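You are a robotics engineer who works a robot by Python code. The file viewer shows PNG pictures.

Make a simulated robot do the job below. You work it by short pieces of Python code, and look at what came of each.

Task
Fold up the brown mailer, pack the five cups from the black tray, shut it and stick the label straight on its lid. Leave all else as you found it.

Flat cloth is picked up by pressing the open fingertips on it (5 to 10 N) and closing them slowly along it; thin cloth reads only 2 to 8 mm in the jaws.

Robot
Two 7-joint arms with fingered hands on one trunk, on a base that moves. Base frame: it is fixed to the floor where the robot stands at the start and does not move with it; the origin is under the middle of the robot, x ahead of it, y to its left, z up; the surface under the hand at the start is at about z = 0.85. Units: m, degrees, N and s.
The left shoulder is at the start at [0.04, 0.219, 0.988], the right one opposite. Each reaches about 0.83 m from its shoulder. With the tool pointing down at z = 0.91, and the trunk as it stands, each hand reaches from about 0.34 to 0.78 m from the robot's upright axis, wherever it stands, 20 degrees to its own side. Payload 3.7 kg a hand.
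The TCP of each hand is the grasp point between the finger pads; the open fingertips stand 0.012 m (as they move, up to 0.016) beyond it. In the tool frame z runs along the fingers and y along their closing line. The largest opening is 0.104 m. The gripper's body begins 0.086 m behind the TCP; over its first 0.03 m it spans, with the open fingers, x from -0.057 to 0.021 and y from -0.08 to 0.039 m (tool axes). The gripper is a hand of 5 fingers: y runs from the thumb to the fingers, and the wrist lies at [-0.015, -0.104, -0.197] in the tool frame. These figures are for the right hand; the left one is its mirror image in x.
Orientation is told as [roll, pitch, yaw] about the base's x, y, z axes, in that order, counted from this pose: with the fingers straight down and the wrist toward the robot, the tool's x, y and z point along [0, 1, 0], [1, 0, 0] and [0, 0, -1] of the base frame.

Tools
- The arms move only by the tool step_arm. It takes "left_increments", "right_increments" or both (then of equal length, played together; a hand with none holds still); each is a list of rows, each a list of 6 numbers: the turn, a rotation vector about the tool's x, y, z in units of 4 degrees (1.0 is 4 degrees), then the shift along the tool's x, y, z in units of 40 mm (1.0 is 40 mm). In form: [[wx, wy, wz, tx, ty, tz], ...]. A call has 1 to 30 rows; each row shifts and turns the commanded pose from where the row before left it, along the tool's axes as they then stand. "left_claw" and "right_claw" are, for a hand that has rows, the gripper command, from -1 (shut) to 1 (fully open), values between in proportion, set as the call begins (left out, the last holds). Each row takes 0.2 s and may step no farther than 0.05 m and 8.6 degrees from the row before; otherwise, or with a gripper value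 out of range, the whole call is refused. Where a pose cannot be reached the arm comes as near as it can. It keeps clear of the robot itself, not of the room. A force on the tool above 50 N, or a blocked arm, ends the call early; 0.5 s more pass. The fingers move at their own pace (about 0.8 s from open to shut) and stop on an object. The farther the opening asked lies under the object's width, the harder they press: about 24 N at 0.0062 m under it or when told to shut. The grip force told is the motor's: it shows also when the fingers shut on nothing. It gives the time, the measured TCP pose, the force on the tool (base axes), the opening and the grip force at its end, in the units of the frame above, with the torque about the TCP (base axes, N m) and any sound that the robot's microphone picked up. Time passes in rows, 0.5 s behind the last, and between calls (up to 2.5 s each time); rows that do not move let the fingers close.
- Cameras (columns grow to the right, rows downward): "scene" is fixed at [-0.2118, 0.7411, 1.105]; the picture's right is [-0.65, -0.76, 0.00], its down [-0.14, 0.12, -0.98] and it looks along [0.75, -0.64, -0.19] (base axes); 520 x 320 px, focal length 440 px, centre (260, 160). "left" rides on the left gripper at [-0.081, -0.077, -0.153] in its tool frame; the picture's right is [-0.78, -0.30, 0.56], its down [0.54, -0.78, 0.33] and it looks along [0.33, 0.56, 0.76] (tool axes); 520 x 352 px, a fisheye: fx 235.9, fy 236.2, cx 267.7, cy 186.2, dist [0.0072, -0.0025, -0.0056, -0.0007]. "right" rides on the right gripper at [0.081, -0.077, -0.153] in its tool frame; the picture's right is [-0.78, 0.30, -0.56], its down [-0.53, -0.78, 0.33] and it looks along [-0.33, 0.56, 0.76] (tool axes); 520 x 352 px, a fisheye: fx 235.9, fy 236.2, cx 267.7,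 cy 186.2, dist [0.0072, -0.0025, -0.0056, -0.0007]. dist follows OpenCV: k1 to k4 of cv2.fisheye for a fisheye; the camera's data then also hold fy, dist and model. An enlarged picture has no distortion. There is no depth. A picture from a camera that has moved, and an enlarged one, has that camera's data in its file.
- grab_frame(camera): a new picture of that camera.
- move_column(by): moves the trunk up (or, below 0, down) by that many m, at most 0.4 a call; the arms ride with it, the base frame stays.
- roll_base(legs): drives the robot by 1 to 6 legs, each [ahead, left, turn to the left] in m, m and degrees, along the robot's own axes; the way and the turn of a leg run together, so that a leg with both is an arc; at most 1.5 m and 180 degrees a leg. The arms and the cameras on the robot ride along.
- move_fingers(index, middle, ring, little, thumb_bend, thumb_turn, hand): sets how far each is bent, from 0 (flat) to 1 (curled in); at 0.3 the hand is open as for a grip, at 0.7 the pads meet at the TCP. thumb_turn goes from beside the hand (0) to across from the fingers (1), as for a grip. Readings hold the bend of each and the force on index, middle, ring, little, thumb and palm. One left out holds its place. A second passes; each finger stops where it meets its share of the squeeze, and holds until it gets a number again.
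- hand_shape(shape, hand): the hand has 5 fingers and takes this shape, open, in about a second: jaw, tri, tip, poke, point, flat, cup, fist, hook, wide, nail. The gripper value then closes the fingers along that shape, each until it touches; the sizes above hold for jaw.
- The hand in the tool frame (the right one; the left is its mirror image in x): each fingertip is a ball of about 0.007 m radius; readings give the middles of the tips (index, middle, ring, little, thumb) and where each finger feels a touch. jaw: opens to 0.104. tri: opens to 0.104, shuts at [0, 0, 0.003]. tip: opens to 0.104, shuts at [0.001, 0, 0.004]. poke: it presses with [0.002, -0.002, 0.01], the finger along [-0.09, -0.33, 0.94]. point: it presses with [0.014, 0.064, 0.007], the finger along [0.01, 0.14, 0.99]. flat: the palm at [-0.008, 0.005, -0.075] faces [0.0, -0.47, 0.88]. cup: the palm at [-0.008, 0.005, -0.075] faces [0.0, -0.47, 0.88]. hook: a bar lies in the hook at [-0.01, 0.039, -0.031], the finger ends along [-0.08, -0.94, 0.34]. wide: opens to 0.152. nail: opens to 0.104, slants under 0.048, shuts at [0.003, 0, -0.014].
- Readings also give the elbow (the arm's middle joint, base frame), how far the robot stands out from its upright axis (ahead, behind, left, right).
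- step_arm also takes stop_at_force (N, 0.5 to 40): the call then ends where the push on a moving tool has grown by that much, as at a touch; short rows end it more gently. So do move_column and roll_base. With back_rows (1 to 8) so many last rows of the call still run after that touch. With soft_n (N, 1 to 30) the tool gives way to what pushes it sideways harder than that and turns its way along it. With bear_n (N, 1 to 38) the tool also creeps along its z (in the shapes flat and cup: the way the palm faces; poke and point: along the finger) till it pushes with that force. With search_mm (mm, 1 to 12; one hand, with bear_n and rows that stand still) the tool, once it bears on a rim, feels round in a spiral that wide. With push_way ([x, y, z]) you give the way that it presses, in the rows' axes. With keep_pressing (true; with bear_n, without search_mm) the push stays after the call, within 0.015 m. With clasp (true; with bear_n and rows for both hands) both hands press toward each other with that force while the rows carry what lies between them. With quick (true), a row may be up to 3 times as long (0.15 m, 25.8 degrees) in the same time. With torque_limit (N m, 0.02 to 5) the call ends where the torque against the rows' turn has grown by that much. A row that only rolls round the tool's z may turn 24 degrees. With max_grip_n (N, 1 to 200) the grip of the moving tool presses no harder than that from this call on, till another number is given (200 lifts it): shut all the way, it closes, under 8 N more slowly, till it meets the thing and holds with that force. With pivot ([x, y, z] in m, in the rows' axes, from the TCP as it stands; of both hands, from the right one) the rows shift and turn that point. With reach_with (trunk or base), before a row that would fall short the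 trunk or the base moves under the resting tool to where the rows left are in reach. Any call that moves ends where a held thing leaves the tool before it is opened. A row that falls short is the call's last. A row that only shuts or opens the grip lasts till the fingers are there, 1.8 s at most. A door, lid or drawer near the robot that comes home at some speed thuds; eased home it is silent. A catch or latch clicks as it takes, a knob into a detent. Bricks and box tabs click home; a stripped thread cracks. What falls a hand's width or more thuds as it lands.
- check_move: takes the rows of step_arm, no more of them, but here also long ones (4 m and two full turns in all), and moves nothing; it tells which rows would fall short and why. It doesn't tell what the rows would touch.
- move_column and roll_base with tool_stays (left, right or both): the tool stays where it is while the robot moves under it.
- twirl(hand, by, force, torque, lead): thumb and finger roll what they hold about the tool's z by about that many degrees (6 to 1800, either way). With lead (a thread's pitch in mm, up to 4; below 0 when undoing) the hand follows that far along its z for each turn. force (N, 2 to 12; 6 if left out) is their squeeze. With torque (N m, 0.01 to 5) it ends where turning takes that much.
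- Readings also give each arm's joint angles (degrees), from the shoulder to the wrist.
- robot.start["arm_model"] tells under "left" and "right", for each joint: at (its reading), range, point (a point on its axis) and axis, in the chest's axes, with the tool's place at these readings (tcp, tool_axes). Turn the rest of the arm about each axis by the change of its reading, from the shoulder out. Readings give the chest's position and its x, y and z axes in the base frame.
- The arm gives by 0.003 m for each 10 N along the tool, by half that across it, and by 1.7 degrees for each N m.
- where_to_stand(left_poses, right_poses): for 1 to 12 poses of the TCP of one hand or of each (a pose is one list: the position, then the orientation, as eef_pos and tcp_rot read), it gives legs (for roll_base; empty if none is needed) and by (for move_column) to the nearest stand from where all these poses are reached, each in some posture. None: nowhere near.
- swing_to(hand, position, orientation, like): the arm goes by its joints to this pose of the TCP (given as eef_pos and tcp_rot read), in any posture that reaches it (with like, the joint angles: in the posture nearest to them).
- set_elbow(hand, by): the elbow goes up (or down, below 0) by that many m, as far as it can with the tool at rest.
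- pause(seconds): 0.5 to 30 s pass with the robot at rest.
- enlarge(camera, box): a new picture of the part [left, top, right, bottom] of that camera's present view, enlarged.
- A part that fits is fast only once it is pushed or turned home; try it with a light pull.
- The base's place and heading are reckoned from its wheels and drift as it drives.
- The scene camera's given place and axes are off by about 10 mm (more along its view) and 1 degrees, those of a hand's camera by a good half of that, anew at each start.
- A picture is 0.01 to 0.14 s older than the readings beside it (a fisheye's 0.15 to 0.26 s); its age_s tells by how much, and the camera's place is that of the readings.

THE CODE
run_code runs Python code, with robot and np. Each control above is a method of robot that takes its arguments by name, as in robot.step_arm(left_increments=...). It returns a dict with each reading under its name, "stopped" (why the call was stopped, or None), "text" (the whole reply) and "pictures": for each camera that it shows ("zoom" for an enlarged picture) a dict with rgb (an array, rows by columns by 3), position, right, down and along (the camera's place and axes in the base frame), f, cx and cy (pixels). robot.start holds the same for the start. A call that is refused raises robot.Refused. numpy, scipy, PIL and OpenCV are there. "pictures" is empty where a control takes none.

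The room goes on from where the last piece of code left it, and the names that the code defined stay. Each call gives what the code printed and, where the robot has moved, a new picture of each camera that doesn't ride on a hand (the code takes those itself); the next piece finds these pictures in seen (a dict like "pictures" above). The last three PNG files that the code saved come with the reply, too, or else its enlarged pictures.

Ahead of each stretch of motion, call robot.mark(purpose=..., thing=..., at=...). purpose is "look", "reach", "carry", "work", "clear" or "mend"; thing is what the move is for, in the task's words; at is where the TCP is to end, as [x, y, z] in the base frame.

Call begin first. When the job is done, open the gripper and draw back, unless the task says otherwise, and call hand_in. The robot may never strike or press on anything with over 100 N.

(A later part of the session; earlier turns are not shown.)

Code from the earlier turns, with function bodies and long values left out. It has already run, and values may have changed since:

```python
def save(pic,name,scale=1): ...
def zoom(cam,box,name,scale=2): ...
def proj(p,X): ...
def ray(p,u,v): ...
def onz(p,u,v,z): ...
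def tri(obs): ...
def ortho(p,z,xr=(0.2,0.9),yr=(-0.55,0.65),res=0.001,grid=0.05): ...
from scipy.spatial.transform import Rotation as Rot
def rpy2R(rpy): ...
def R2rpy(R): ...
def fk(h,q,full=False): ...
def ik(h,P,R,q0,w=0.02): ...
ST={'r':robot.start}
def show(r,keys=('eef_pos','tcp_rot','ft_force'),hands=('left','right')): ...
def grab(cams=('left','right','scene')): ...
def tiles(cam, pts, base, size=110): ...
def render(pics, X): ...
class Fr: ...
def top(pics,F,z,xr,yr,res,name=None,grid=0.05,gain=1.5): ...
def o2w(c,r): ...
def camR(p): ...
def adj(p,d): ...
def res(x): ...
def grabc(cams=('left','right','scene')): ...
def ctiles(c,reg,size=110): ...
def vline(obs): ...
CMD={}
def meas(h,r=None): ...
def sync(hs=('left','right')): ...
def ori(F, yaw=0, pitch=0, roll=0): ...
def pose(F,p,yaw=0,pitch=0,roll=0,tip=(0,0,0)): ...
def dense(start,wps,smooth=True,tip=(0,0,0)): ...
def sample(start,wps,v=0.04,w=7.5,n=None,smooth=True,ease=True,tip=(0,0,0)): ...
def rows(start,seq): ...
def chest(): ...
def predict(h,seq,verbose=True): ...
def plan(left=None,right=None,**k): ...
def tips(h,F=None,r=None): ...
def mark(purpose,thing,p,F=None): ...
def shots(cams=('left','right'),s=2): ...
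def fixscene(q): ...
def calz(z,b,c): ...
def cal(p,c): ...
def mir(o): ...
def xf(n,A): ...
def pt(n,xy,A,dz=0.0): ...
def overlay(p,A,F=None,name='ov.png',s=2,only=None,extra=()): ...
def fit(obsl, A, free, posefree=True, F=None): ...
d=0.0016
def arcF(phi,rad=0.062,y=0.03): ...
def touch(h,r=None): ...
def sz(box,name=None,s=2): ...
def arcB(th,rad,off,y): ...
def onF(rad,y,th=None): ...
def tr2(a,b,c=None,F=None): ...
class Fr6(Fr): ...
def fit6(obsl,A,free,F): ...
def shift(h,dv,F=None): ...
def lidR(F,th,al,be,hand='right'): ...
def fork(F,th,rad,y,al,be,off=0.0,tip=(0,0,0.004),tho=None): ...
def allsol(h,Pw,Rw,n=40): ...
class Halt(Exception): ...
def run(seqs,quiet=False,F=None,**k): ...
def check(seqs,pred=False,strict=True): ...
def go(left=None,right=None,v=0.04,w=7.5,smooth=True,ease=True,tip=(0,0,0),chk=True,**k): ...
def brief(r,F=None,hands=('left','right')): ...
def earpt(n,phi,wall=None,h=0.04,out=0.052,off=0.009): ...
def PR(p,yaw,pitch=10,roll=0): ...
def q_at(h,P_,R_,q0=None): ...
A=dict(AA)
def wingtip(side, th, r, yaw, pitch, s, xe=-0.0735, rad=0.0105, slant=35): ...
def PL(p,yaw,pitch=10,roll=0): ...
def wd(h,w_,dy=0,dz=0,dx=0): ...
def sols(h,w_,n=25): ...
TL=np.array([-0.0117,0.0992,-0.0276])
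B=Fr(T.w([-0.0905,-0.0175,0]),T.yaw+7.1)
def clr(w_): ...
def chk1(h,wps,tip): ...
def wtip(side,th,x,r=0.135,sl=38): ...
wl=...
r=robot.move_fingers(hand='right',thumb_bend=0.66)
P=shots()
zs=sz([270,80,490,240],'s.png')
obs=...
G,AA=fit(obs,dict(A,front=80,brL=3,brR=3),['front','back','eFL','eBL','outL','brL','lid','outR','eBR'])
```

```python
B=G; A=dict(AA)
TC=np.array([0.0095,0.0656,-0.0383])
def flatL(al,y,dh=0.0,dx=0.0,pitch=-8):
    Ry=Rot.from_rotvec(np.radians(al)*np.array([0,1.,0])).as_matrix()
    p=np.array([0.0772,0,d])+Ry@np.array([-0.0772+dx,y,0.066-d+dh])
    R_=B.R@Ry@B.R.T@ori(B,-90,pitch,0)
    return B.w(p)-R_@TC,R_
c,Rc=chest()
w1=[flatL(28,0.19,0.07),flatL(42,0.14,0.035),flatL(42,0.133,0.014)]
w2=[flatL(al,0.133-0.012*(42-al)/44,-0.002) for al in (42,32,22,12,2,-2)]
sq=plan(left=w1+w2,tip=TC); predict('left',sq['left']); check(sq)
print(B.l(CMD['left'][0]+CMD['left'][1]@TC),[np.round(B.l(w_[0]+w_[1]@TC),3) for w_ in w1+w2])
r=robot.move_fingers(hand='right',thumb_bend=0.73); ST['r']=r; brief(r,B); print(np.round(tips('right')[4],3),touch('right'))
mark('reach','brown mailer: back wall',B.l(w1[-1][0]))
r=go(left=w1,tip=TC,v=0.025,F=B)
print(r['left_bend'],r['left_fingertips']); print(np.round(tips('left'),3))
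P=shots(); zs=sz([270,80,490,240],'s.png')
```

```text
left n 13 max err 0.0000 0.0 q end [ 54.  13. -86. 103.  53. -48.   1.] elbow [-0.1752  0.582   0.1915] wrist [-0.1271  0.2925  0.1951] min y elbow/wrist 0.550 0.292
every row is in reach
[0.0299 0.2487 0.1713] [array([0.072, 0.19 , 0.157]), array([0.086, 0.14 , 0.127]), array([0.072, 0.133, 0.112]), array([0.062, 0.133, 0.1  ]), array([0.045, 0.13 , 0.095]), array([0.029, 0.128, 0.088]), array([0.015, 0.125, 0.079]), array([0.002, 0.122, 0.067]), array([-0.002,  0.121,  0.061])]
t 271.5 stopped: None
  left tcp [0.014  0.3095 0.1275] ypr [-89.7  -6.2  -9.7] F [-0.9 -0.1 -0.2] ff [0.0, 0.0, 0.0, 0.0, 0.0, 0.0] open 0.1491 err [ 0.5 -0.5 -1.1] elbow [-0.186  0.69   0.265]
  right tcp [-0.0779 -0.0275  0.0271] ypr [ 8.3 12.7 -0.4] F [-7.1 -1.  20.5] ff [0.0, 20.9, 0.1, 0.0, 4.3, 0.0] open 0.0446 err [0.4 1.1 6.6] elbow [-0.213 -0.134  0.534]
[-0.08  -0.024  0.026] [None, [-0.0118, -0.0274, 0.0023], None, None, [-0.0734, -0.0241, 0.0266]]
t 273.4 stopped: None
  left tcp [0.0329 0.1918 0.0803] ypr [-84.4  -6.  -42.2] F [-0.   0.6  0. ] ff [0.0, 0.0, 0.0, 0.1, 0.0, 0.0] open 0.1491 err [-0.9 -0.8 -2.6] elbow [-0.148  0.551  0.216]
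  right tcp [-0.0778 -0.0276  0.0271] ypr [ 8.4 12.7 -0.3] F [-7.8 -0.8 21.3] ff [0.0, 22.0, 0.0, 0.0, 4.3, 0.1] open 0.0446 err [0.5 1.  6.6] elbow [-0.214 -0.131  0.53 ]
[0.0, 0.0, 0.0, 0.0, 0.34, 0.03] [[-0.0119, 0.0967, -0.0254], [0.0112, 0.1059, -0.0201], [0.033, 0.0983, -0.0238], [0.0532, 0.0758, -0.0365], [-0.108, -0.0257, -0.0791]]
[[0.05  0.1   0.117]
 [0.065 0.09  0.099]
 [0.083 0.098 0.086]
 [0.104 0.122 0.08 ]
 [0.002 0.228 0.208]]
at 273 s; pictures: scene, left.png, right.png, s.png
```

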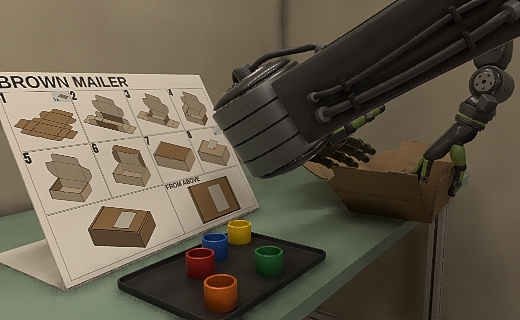

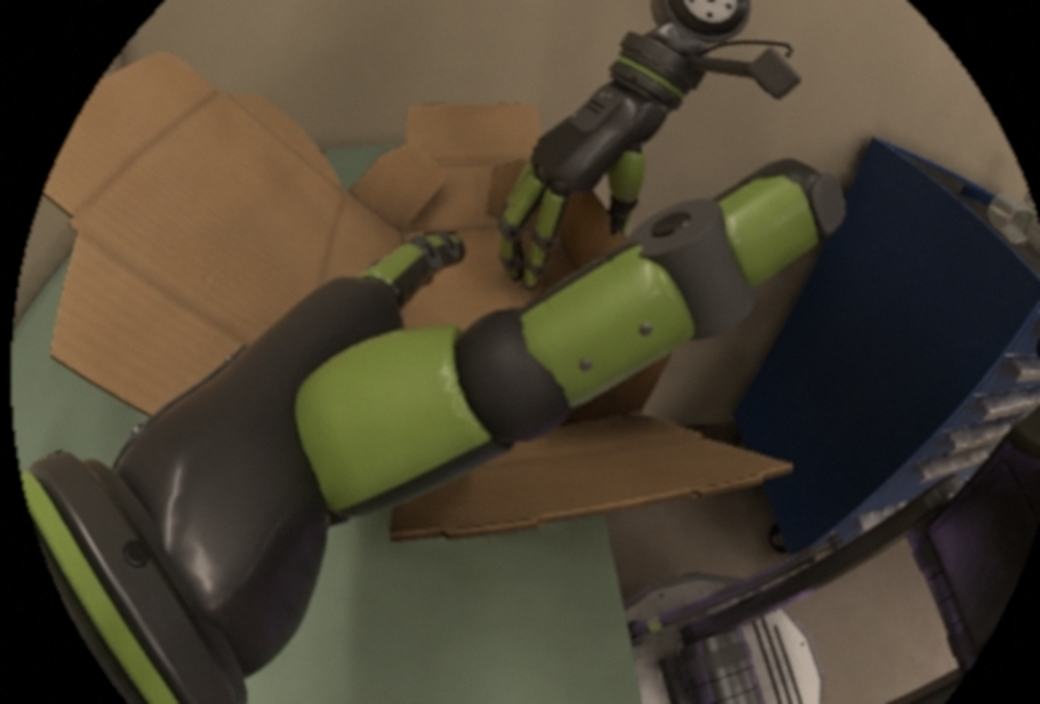

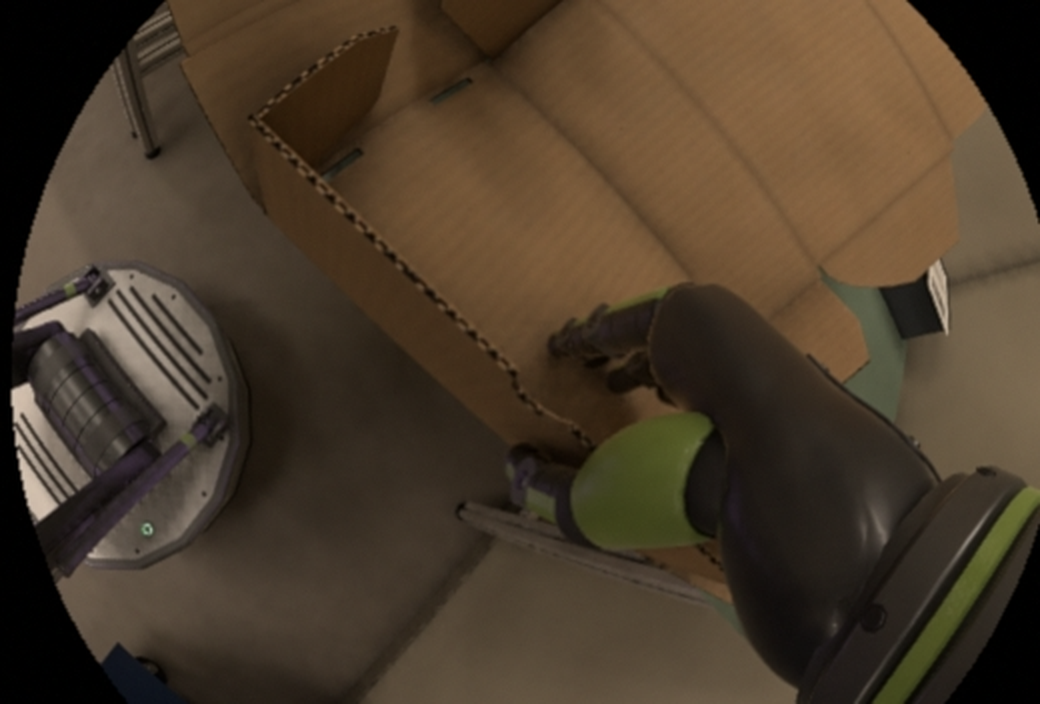

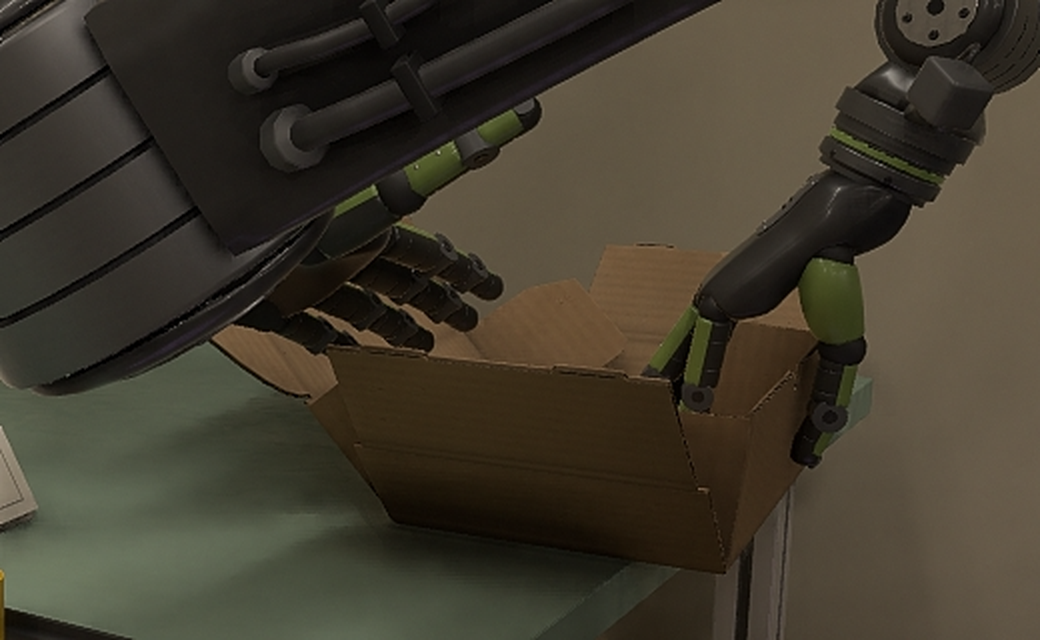

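```python
obs=[(zs,(328,346),'inL',(0.0712,0.274),0),(zs,(669,380),'inL',(-0.0712,0.274),0),(zs,(354,444),'outL',(0.0785,0.1955),0),(zs,(708,490),'outL',(-0.0785,0.1955),0),(zs,(725,571),'base',(-0.0785,0.1212),0),(zs,(394,521),'base',(0.0785,0.1212),0),(zs,(307,402),'back',(0.1505,0.1187),0),
(P['right'],(431,99),'base',(0.025,0.116),d),(P['right'],(471,80),'base',(0.057,0.116),d),(P['right'],(362,151),'base',(-0.025,0.116),d),(P['right'],(251,119),'front',(-0.151,0.1187),0),(P['right'],(394,29),'eFL',(-0.133,0.1915),0),(P['right'],(441,12),'eBL',(0.0805,0.188),0),(P['left'],(53,354),'dustL',(0.273,0.1755),0),(zs,(608,245),'inR',(0.0712,-0.274),0),(zs,(576,280),'eBR',(0.133,-0.1915),0),(P['left'],(793,466),'inL',(-0.0712,0.274),0),(P['left'],(391,538),'inL',(0.0712,0.274),0)]
G,AA=fit(obs,dict(A),['front','back','eFL','eBL','outL','lid','outR','eBR'])
B=G; A=dict(AA)
TC=np.array([0.0175,0.0593,-0.0415])
def flatL(al,y,dh=0.0,dx=0.0,pitch=-8,ro=0):
    Ry=Rot.from_rotvec(np.radians(al)*np.array([0,1.,0])).as_matrix()
    p=np.array([0.0772,0,d])+Ry@np.array([-0.0772+dx,y,0.0735-d+dh])
    R_=B.R@Ry@B.R.T@ori(B,-90,pitch,ro)
    return B.w(p)-R_@TC,R_
print(B.l(CMD['left'][0]+CMD['left'][1]@TC),B.l(flatL(42,0.131,0.008)[0]+flatL(42,0.131,0.008)[1]@TC))
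overlay(zs,A,name='s.png')
```

```text
origin in T [-0.0839 -0.0144  0.    ] yaw in T 5.48 {'front': 84.7, 'back': 47.1, 'eFL': 81.1, 'eBL': 74.3, 'outL': 43.0, 'lid': 1.3, 'outR': 37.6, 'eBR': 66.2} res [2.4 3.2 1.2 2.6 1.6 1.7 1.1 3.6 2.6 1.7 0.8 1.2 2.3 3.8 0.7 1.  1.2 3.8]
[0.071  0.1396 0.1079] [0.0733 0.131  0.1126]
at 273 s; pictures: s.png
```

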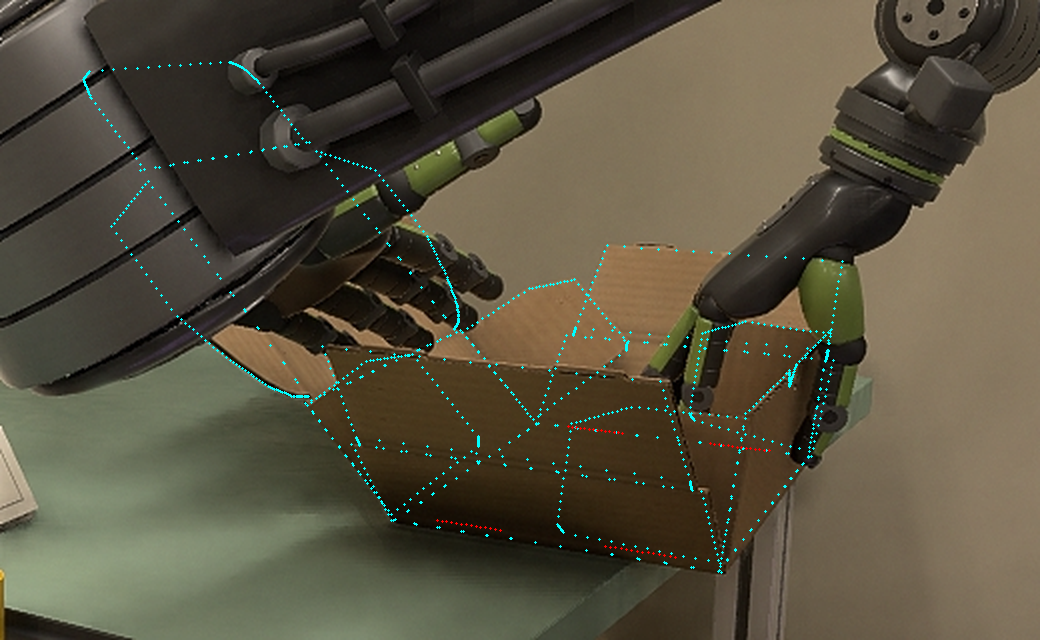

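```python
mark('work','brown mailer: back wall',B.l(flatL(0,0.121)[0]))
r=go(left=[flatL(42.5,0.132,-0.002),flatL(38,0.131,-0.004),flatL(30,0.129,-0.004),flatL(22,0.127,-0.004)],tip=TC,v=0.008,w=4,F=B)
print(touch('left'))
P=shots(); zs=sz([270,80,490,240],'s.png')
```

```text
t 275.5 stopped: None
  left tcp [-0.0033  0.178   0.0532] ypr [-86.8  -7.4 -22.2] F [0.4 0.5 0.6] ff [0.0, 0.0, 0.1, 0.0, 0.0, 0.0] open 0.1491 err [ 0.4 -1.9 -1.1] elbow [-0.154  0.57   0.219]
  right tcp [-0.0829 -0.0312  0.0271] ypr [ 9.7 12.7 -0.3] F [-7.9 -0.9 21.7] ff [0.0, 21.6, 0.0, 0.1, 4.2, 0.0] open 0.0445 err [0.4 0.9 6.6] elbow [-0.214 -0.131  0.53 ]
None
at 276 s; pictures: scene, left.png, right.png, s.png
```

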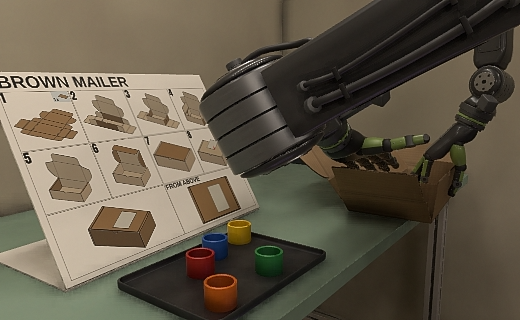

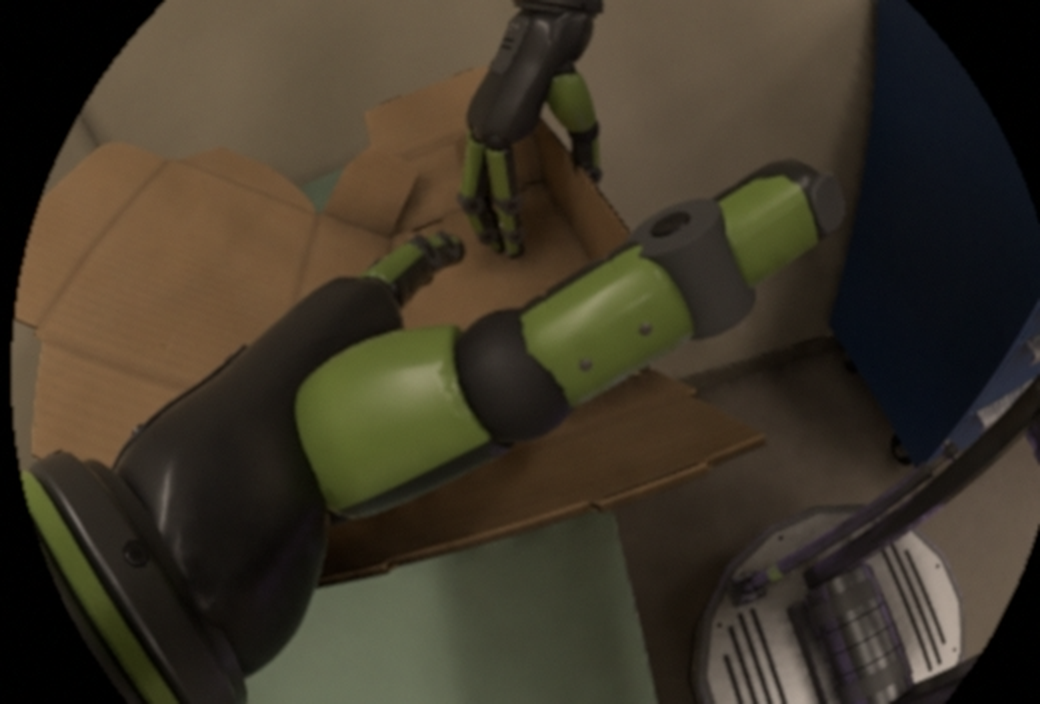

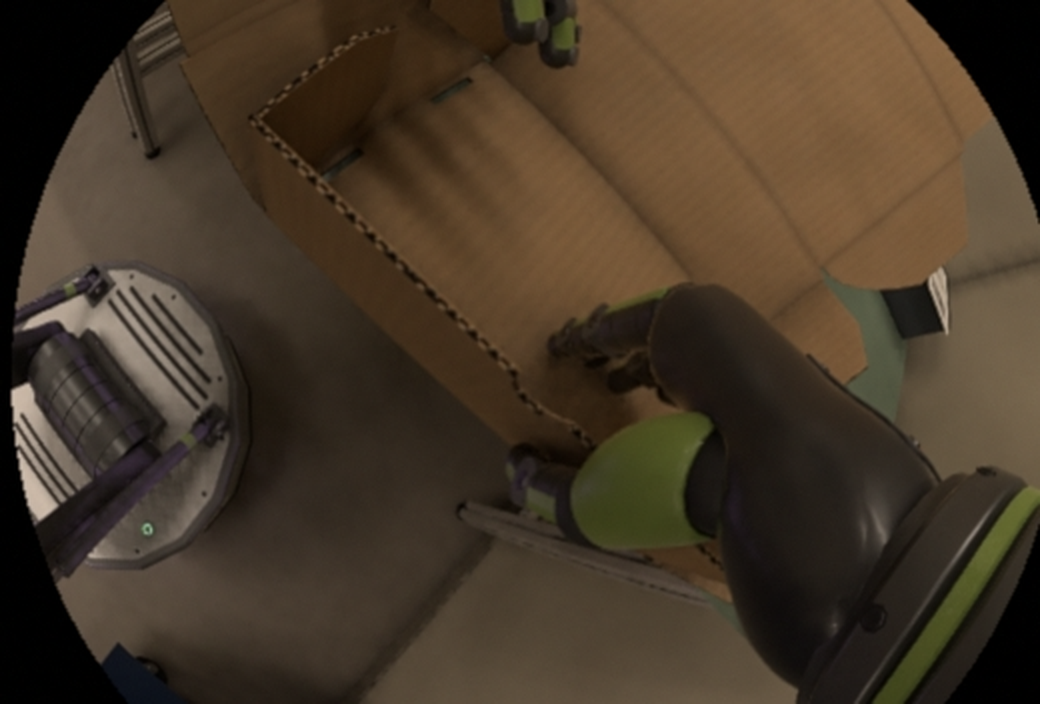

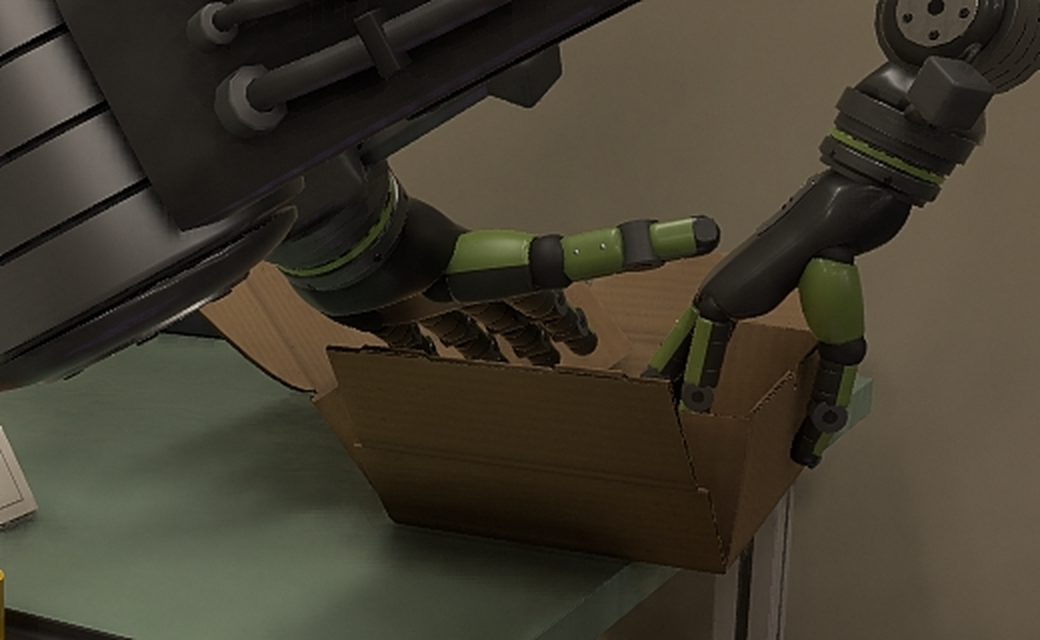

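```python
br=robot.grab_frame(camera='right')['pictures']['right']
zr=calz(zoom('right',[170,0,330,70],'z.png',2),br,'right')
zs2=sz([310,140,420,210],'s.png')
print(np.round(tips('left'),3))
overlay(zr,dict(A,back=51),name='z2.png',only=['back','eBL','eFL','outL','lid'],extra=tips('left'))
```

```text
[[ 0.     0.086  0.093]
 [ 0.02   0.076  0.081]
 [ 0.042  0.084  0.075]
 [ 0.064  0.108  0.077]
 [-0.076  0.214  0.163]]
at 276 s; pictures: z.png, s.png, z2.png
```

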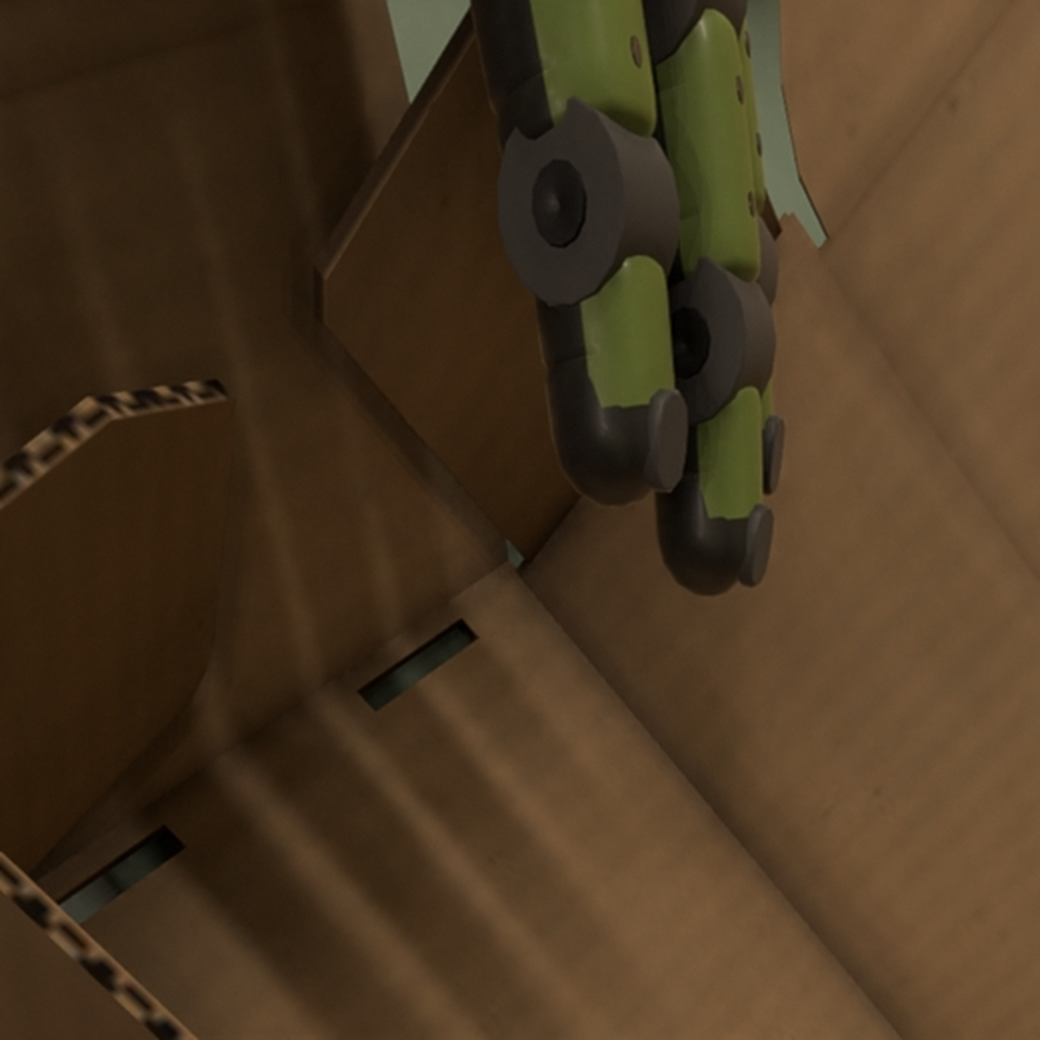

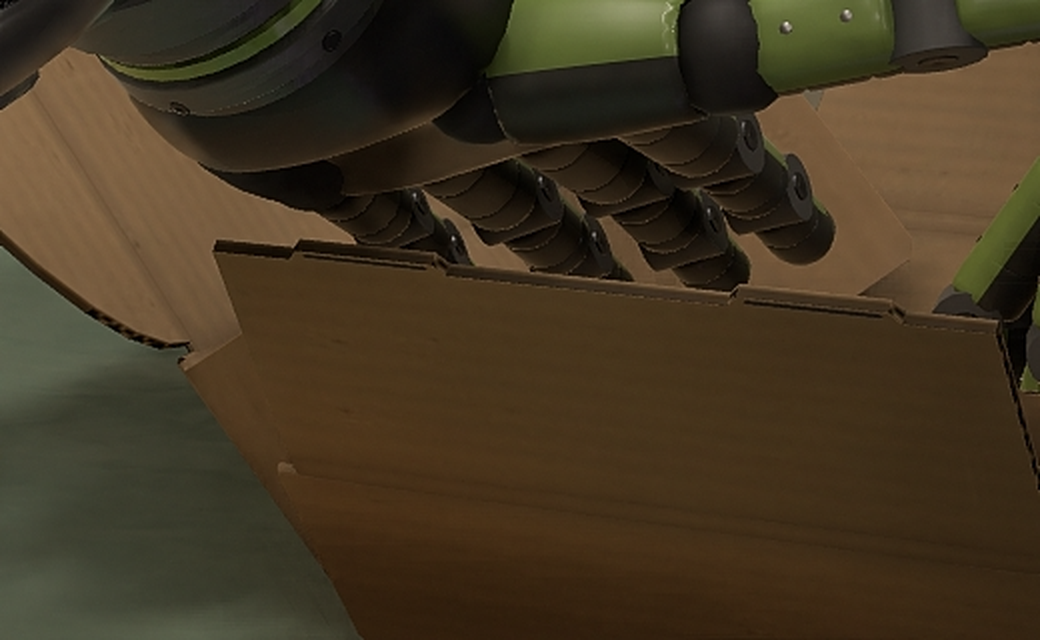

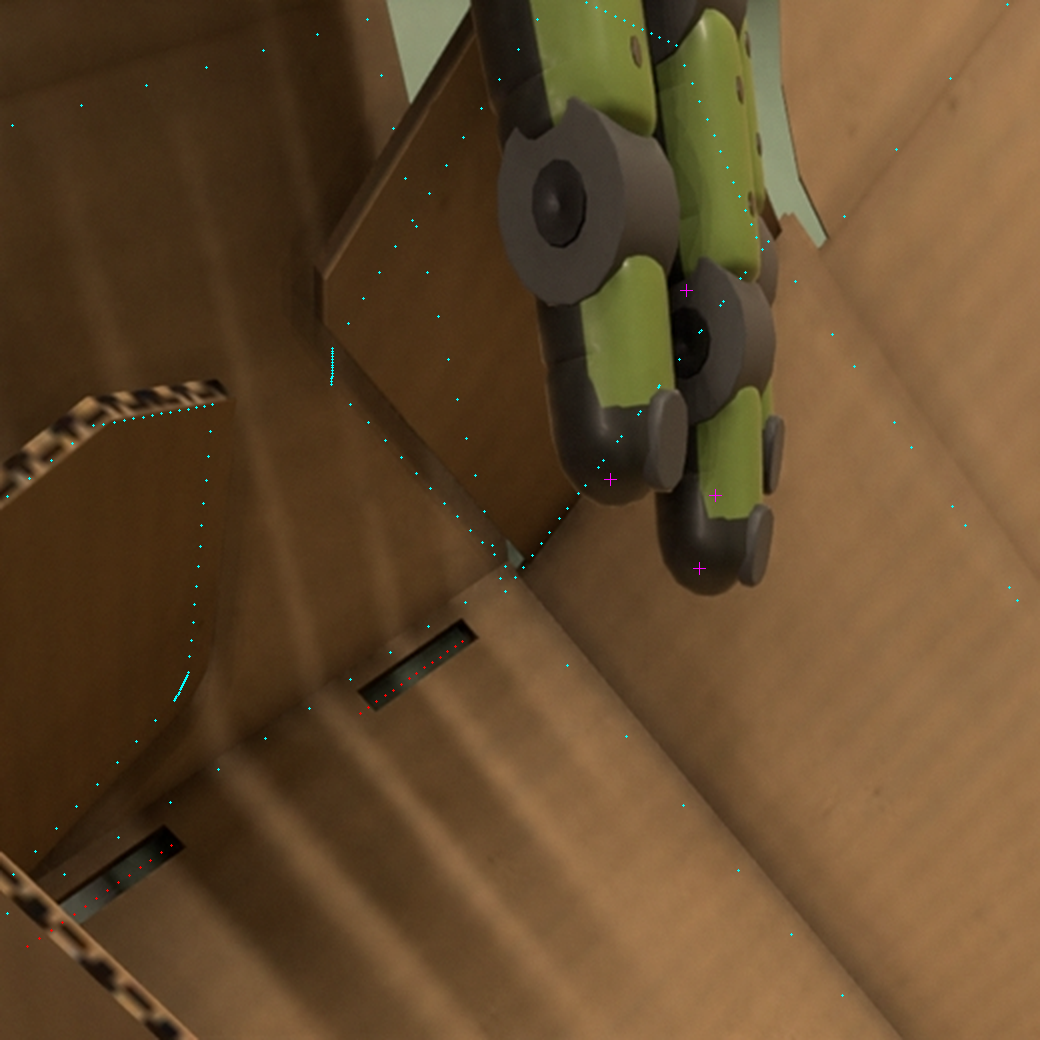

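```python
mark('mend','brown mailer: back wall',B.l(flatL(39,0.124,-0.006,0.013,-20)[0]))
w=[flatL(27,0.127,0.005,0.004,-12),flatL(38,0.125,0.009,0.012,-19),flatL(40,0.124,0.003,0.013,-20)]
go(left=w,tip=TC,v=0.015,w=6,F=B,quiet=True)
r=go(left=[flatL(40,0.124,-0.006,0.013,-20),flatL(34,0.124,-0.007,0.013,-20)],tip=TC,v=0.004,w=3,F=B)
print(touch('left'),np.round(tips('left'),3))
P=shots(); zs=sz([270,80,490,240],'s.png')
```

```text
t 278.7 stopped: None
  left tcp [0.0145 0.1649 0.051 ] ypr [-78.4 -16.7 -35.2] F [ 0.7  0.5 -0.5] ff [0.1, 0.0, 0.1, 0.0, 0.1, 0.1] open 0.149 err [ 1.9 -0.7 -0.9] elbow [-0.175  0.564  0.183]
  right tcp [-0.0829 -0.0312  0.0271] ypr [ 9.7 12.7 -0.3] F [-7.3 -0.9 21.1] ff [0.0, 21.6, 0.1, 0.1, 4.0, 0.0] open 0.0445 err [0.4 0.9 6.6] elbow [-0.21  -0.135  0.533]
None [[ 0.036  0.083  0.105]
 [ 0.055  0.072  0.091]
 [ 0.073  0.081  0.08 ]
 [ 0.096  0.106  0.07 ]
 [-0.04   0.216  0.165]]
at 279 s; pictures: scene, left.png, right.png, s.png
```

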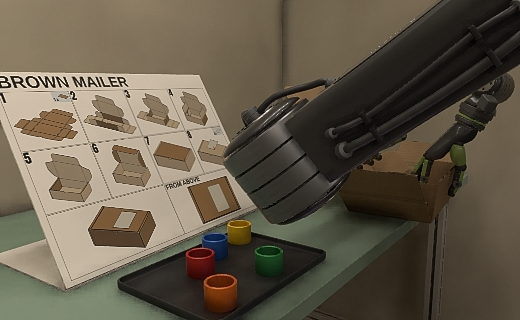

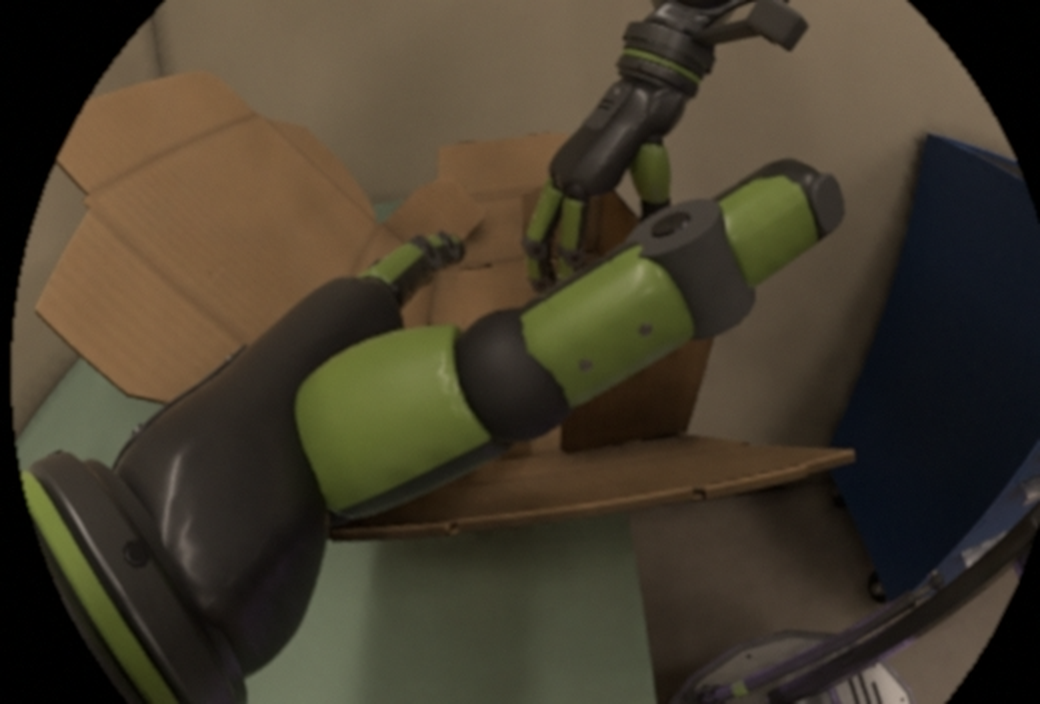

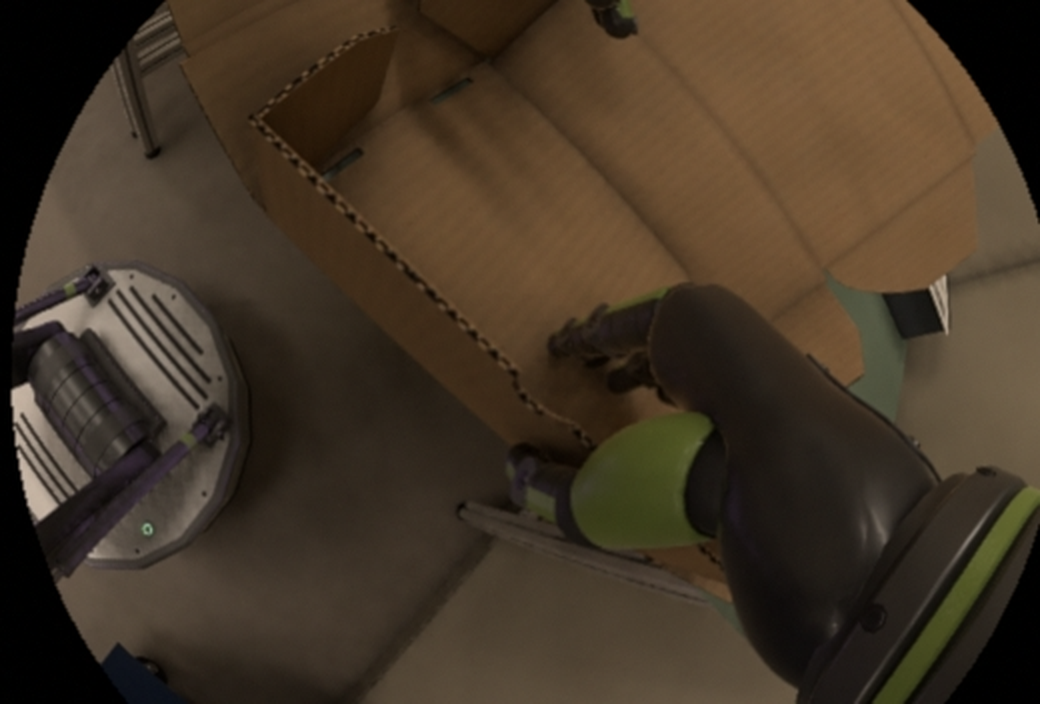

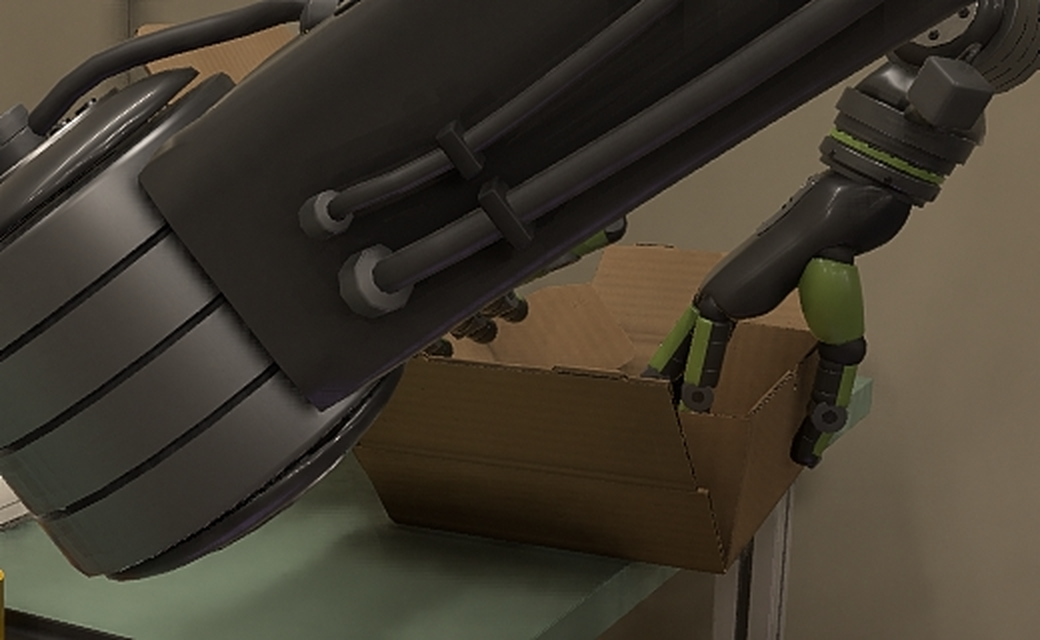

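```python
br=robot.grab_frame(camera='right')['pictures']['right']
zr=calz(zoom('right',[180,0,340,50],'z.png',2),br,'right')
P=shots(())
Pl=grabc(('left','right'))
obs=[(Pl['left'],(37,309),'dustL',(0.273,0.1755),0),(Pl['left'],(88,198),'lid',(0.3025,0.108),0),(Pl['right'],(828,272),'back',(0.1505,-0.111),d),(Pl['right'],(420,10),'eBL',(0.0805,0.188),0),(Pl['left'],(853,455),'inL',(-0.0712,0.274),0)]
G,AA=fit(obs,A,['back','eBL','outL'],posefree=False)
overlay(zr,AA,name='z2.png',only=['back','eBL','eFL','outL','lid'],extra=tips('left'))
overlay(Pl['left'],AA,name='left.png',extra=tips('left'))
```

```text
origin in T [-0.0839 -0.0144  0.    ] yaw in T 5.48 {'back': 54.0, 'eBL': 64.3, 'outL': 42.3} res [1.4 2.3 9.3 4.3 1.9]
at 279 s; pictures: z.png, z2.png, left.png
```

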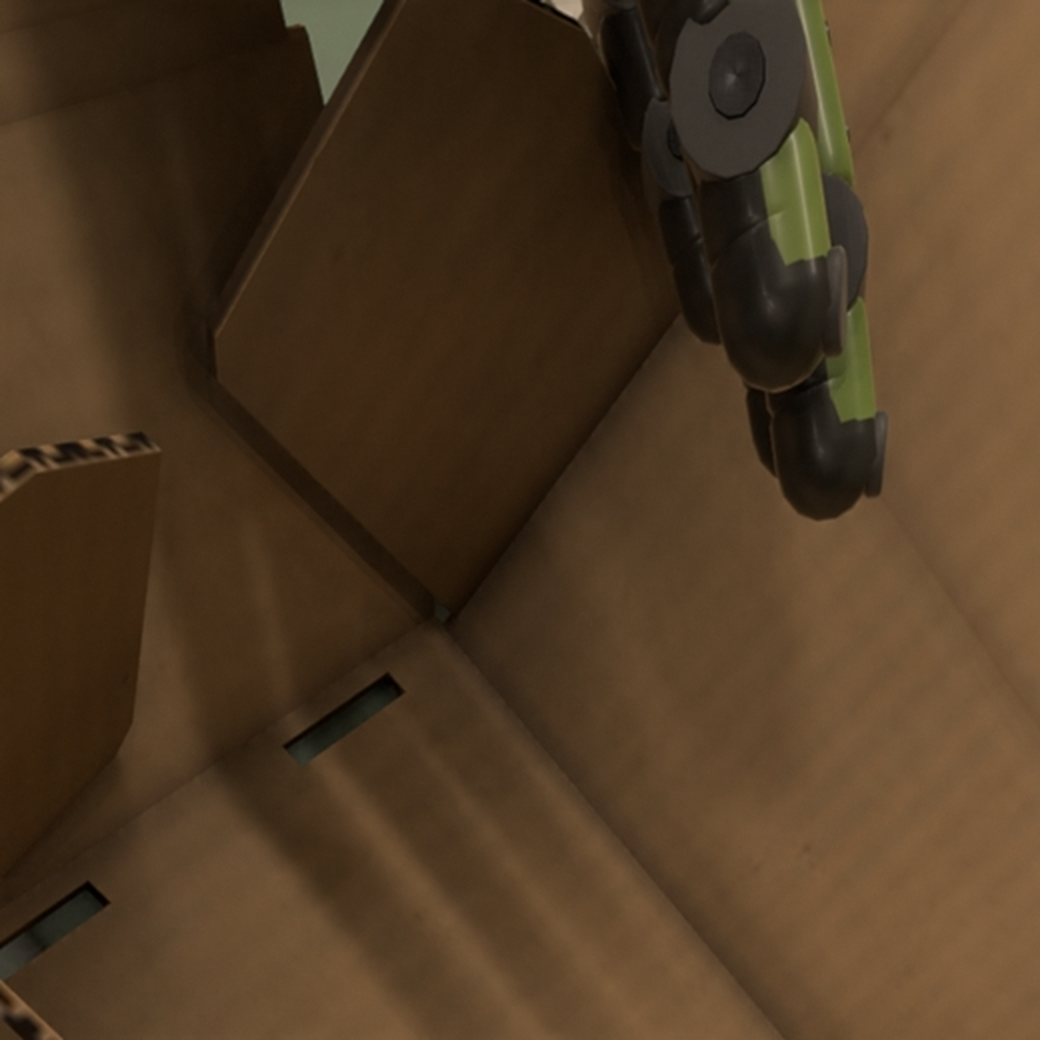

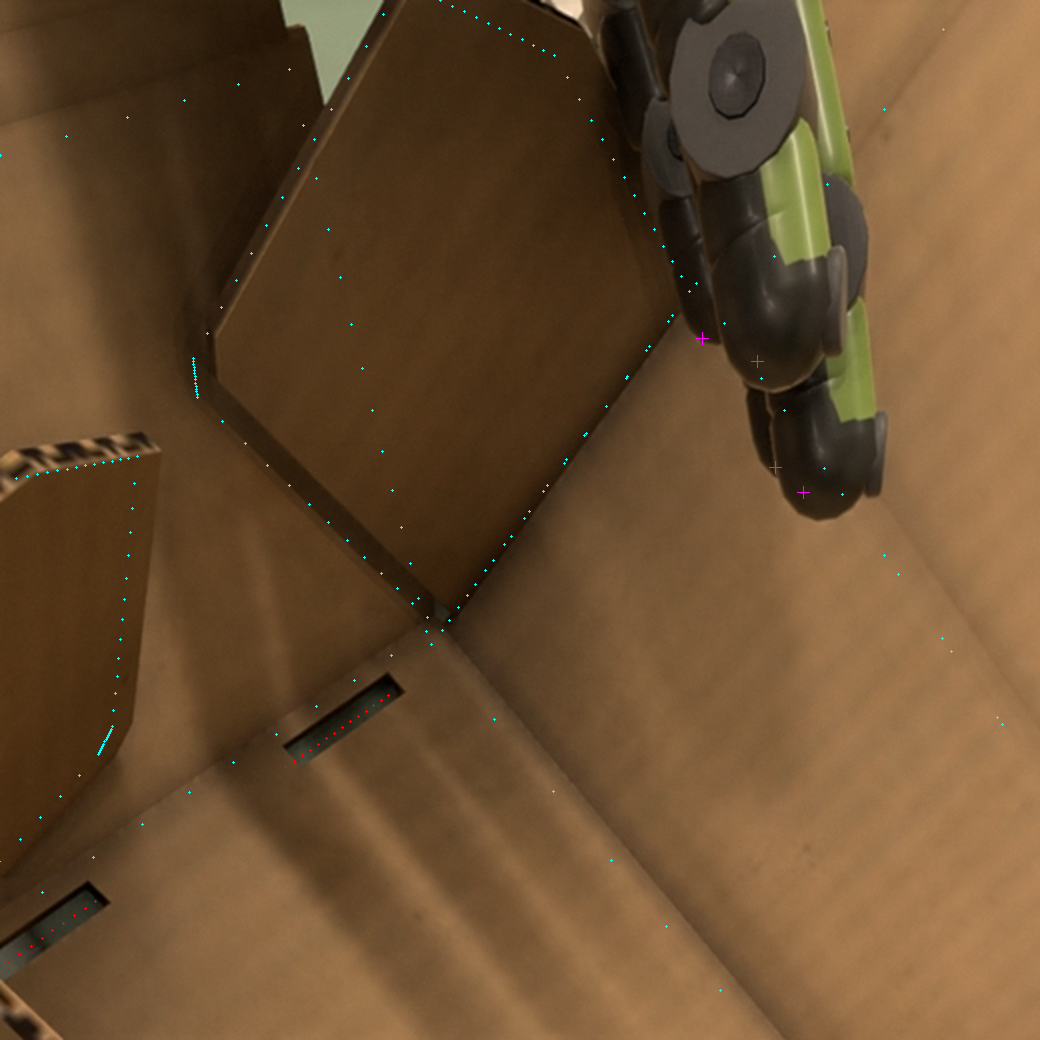

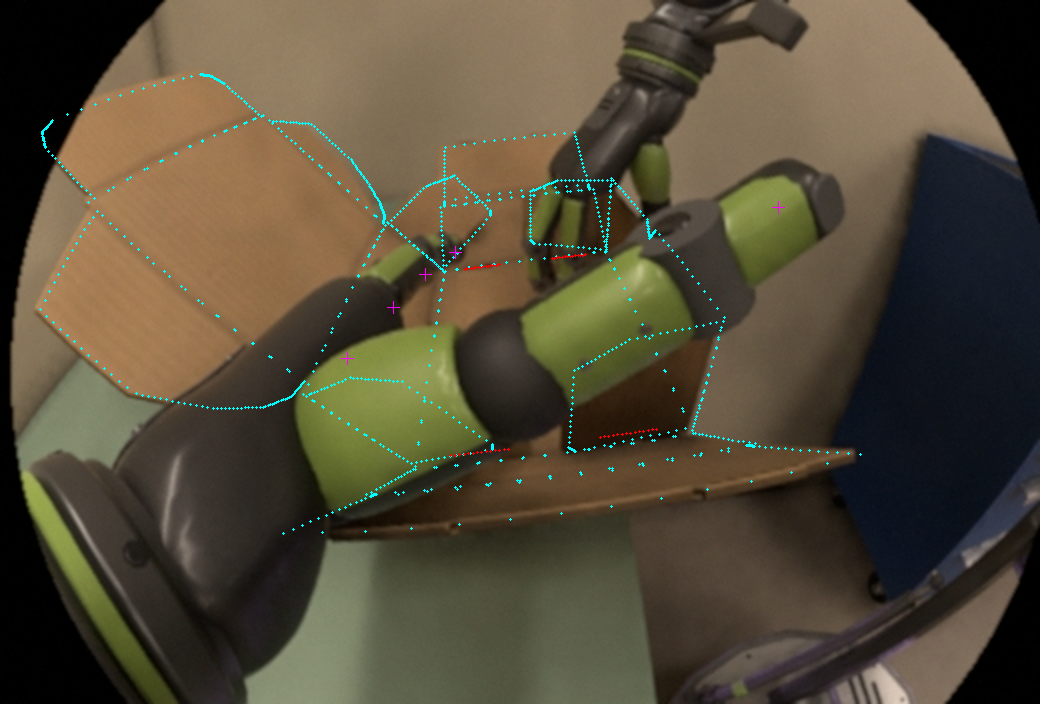

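```python
mark('work','brown mailer: back wall',B.l(flatL(0,0.121,-0.008,0.013,-20)[0]))
r=go(left=[flatL(32,0.123,-0.011,0.013,-20),flatL(25,0.121,-0.011,0.013,-20),flatL(18,0.119,-0.011,0.013,-20)],tip=TC,v=0.006,w=3.5,F=B)
print(touch('left'),np.round(tips('left'),3))
br=robot.grab_frame(camera='right')['pictures']['right']
zr=calz(zoom('right',[160,0,340,70],'z.png',2),br,'right')
P=shots()
overlay(P['left'],dict(A,back=72,eBL=72),name='left.png')
```

```text
t 280.6 stopped: None
  left tcp [0.0054 0.1614 0.0303] ypr [-83.3 -19.2 -19. ] F [6.4 6.7 6.5] ff [0.1, 0.1, 0.1, 0.0, 0.0, 11.3] open 0.1483 err [5.4 0.8 1.9] elbow [-0.182  0.58   0.183]
  right tcp [-0.0819 -0.0323  0.027 ] ypr [ 9.5 12.5 -0.4] F [-6.  -2.8 19.7] ff [0.0, 20.3, 0.0, 0.0, 3.4, 0.0] open 0.0439 err [ 1.5 -0.3  6.5] elbow [-0.213 -0.131  0.531]
None [[ 0.012  0.079  0.088]
 [ 0.033  0.069  0.08 ]
 [ 0.054  0.078  0.074]
 [ 0.075  0.102  0.075]
 [-0.075  0.21   0.132]]
at 281 s; pictures: scene, z.png, right.png, left.png
```

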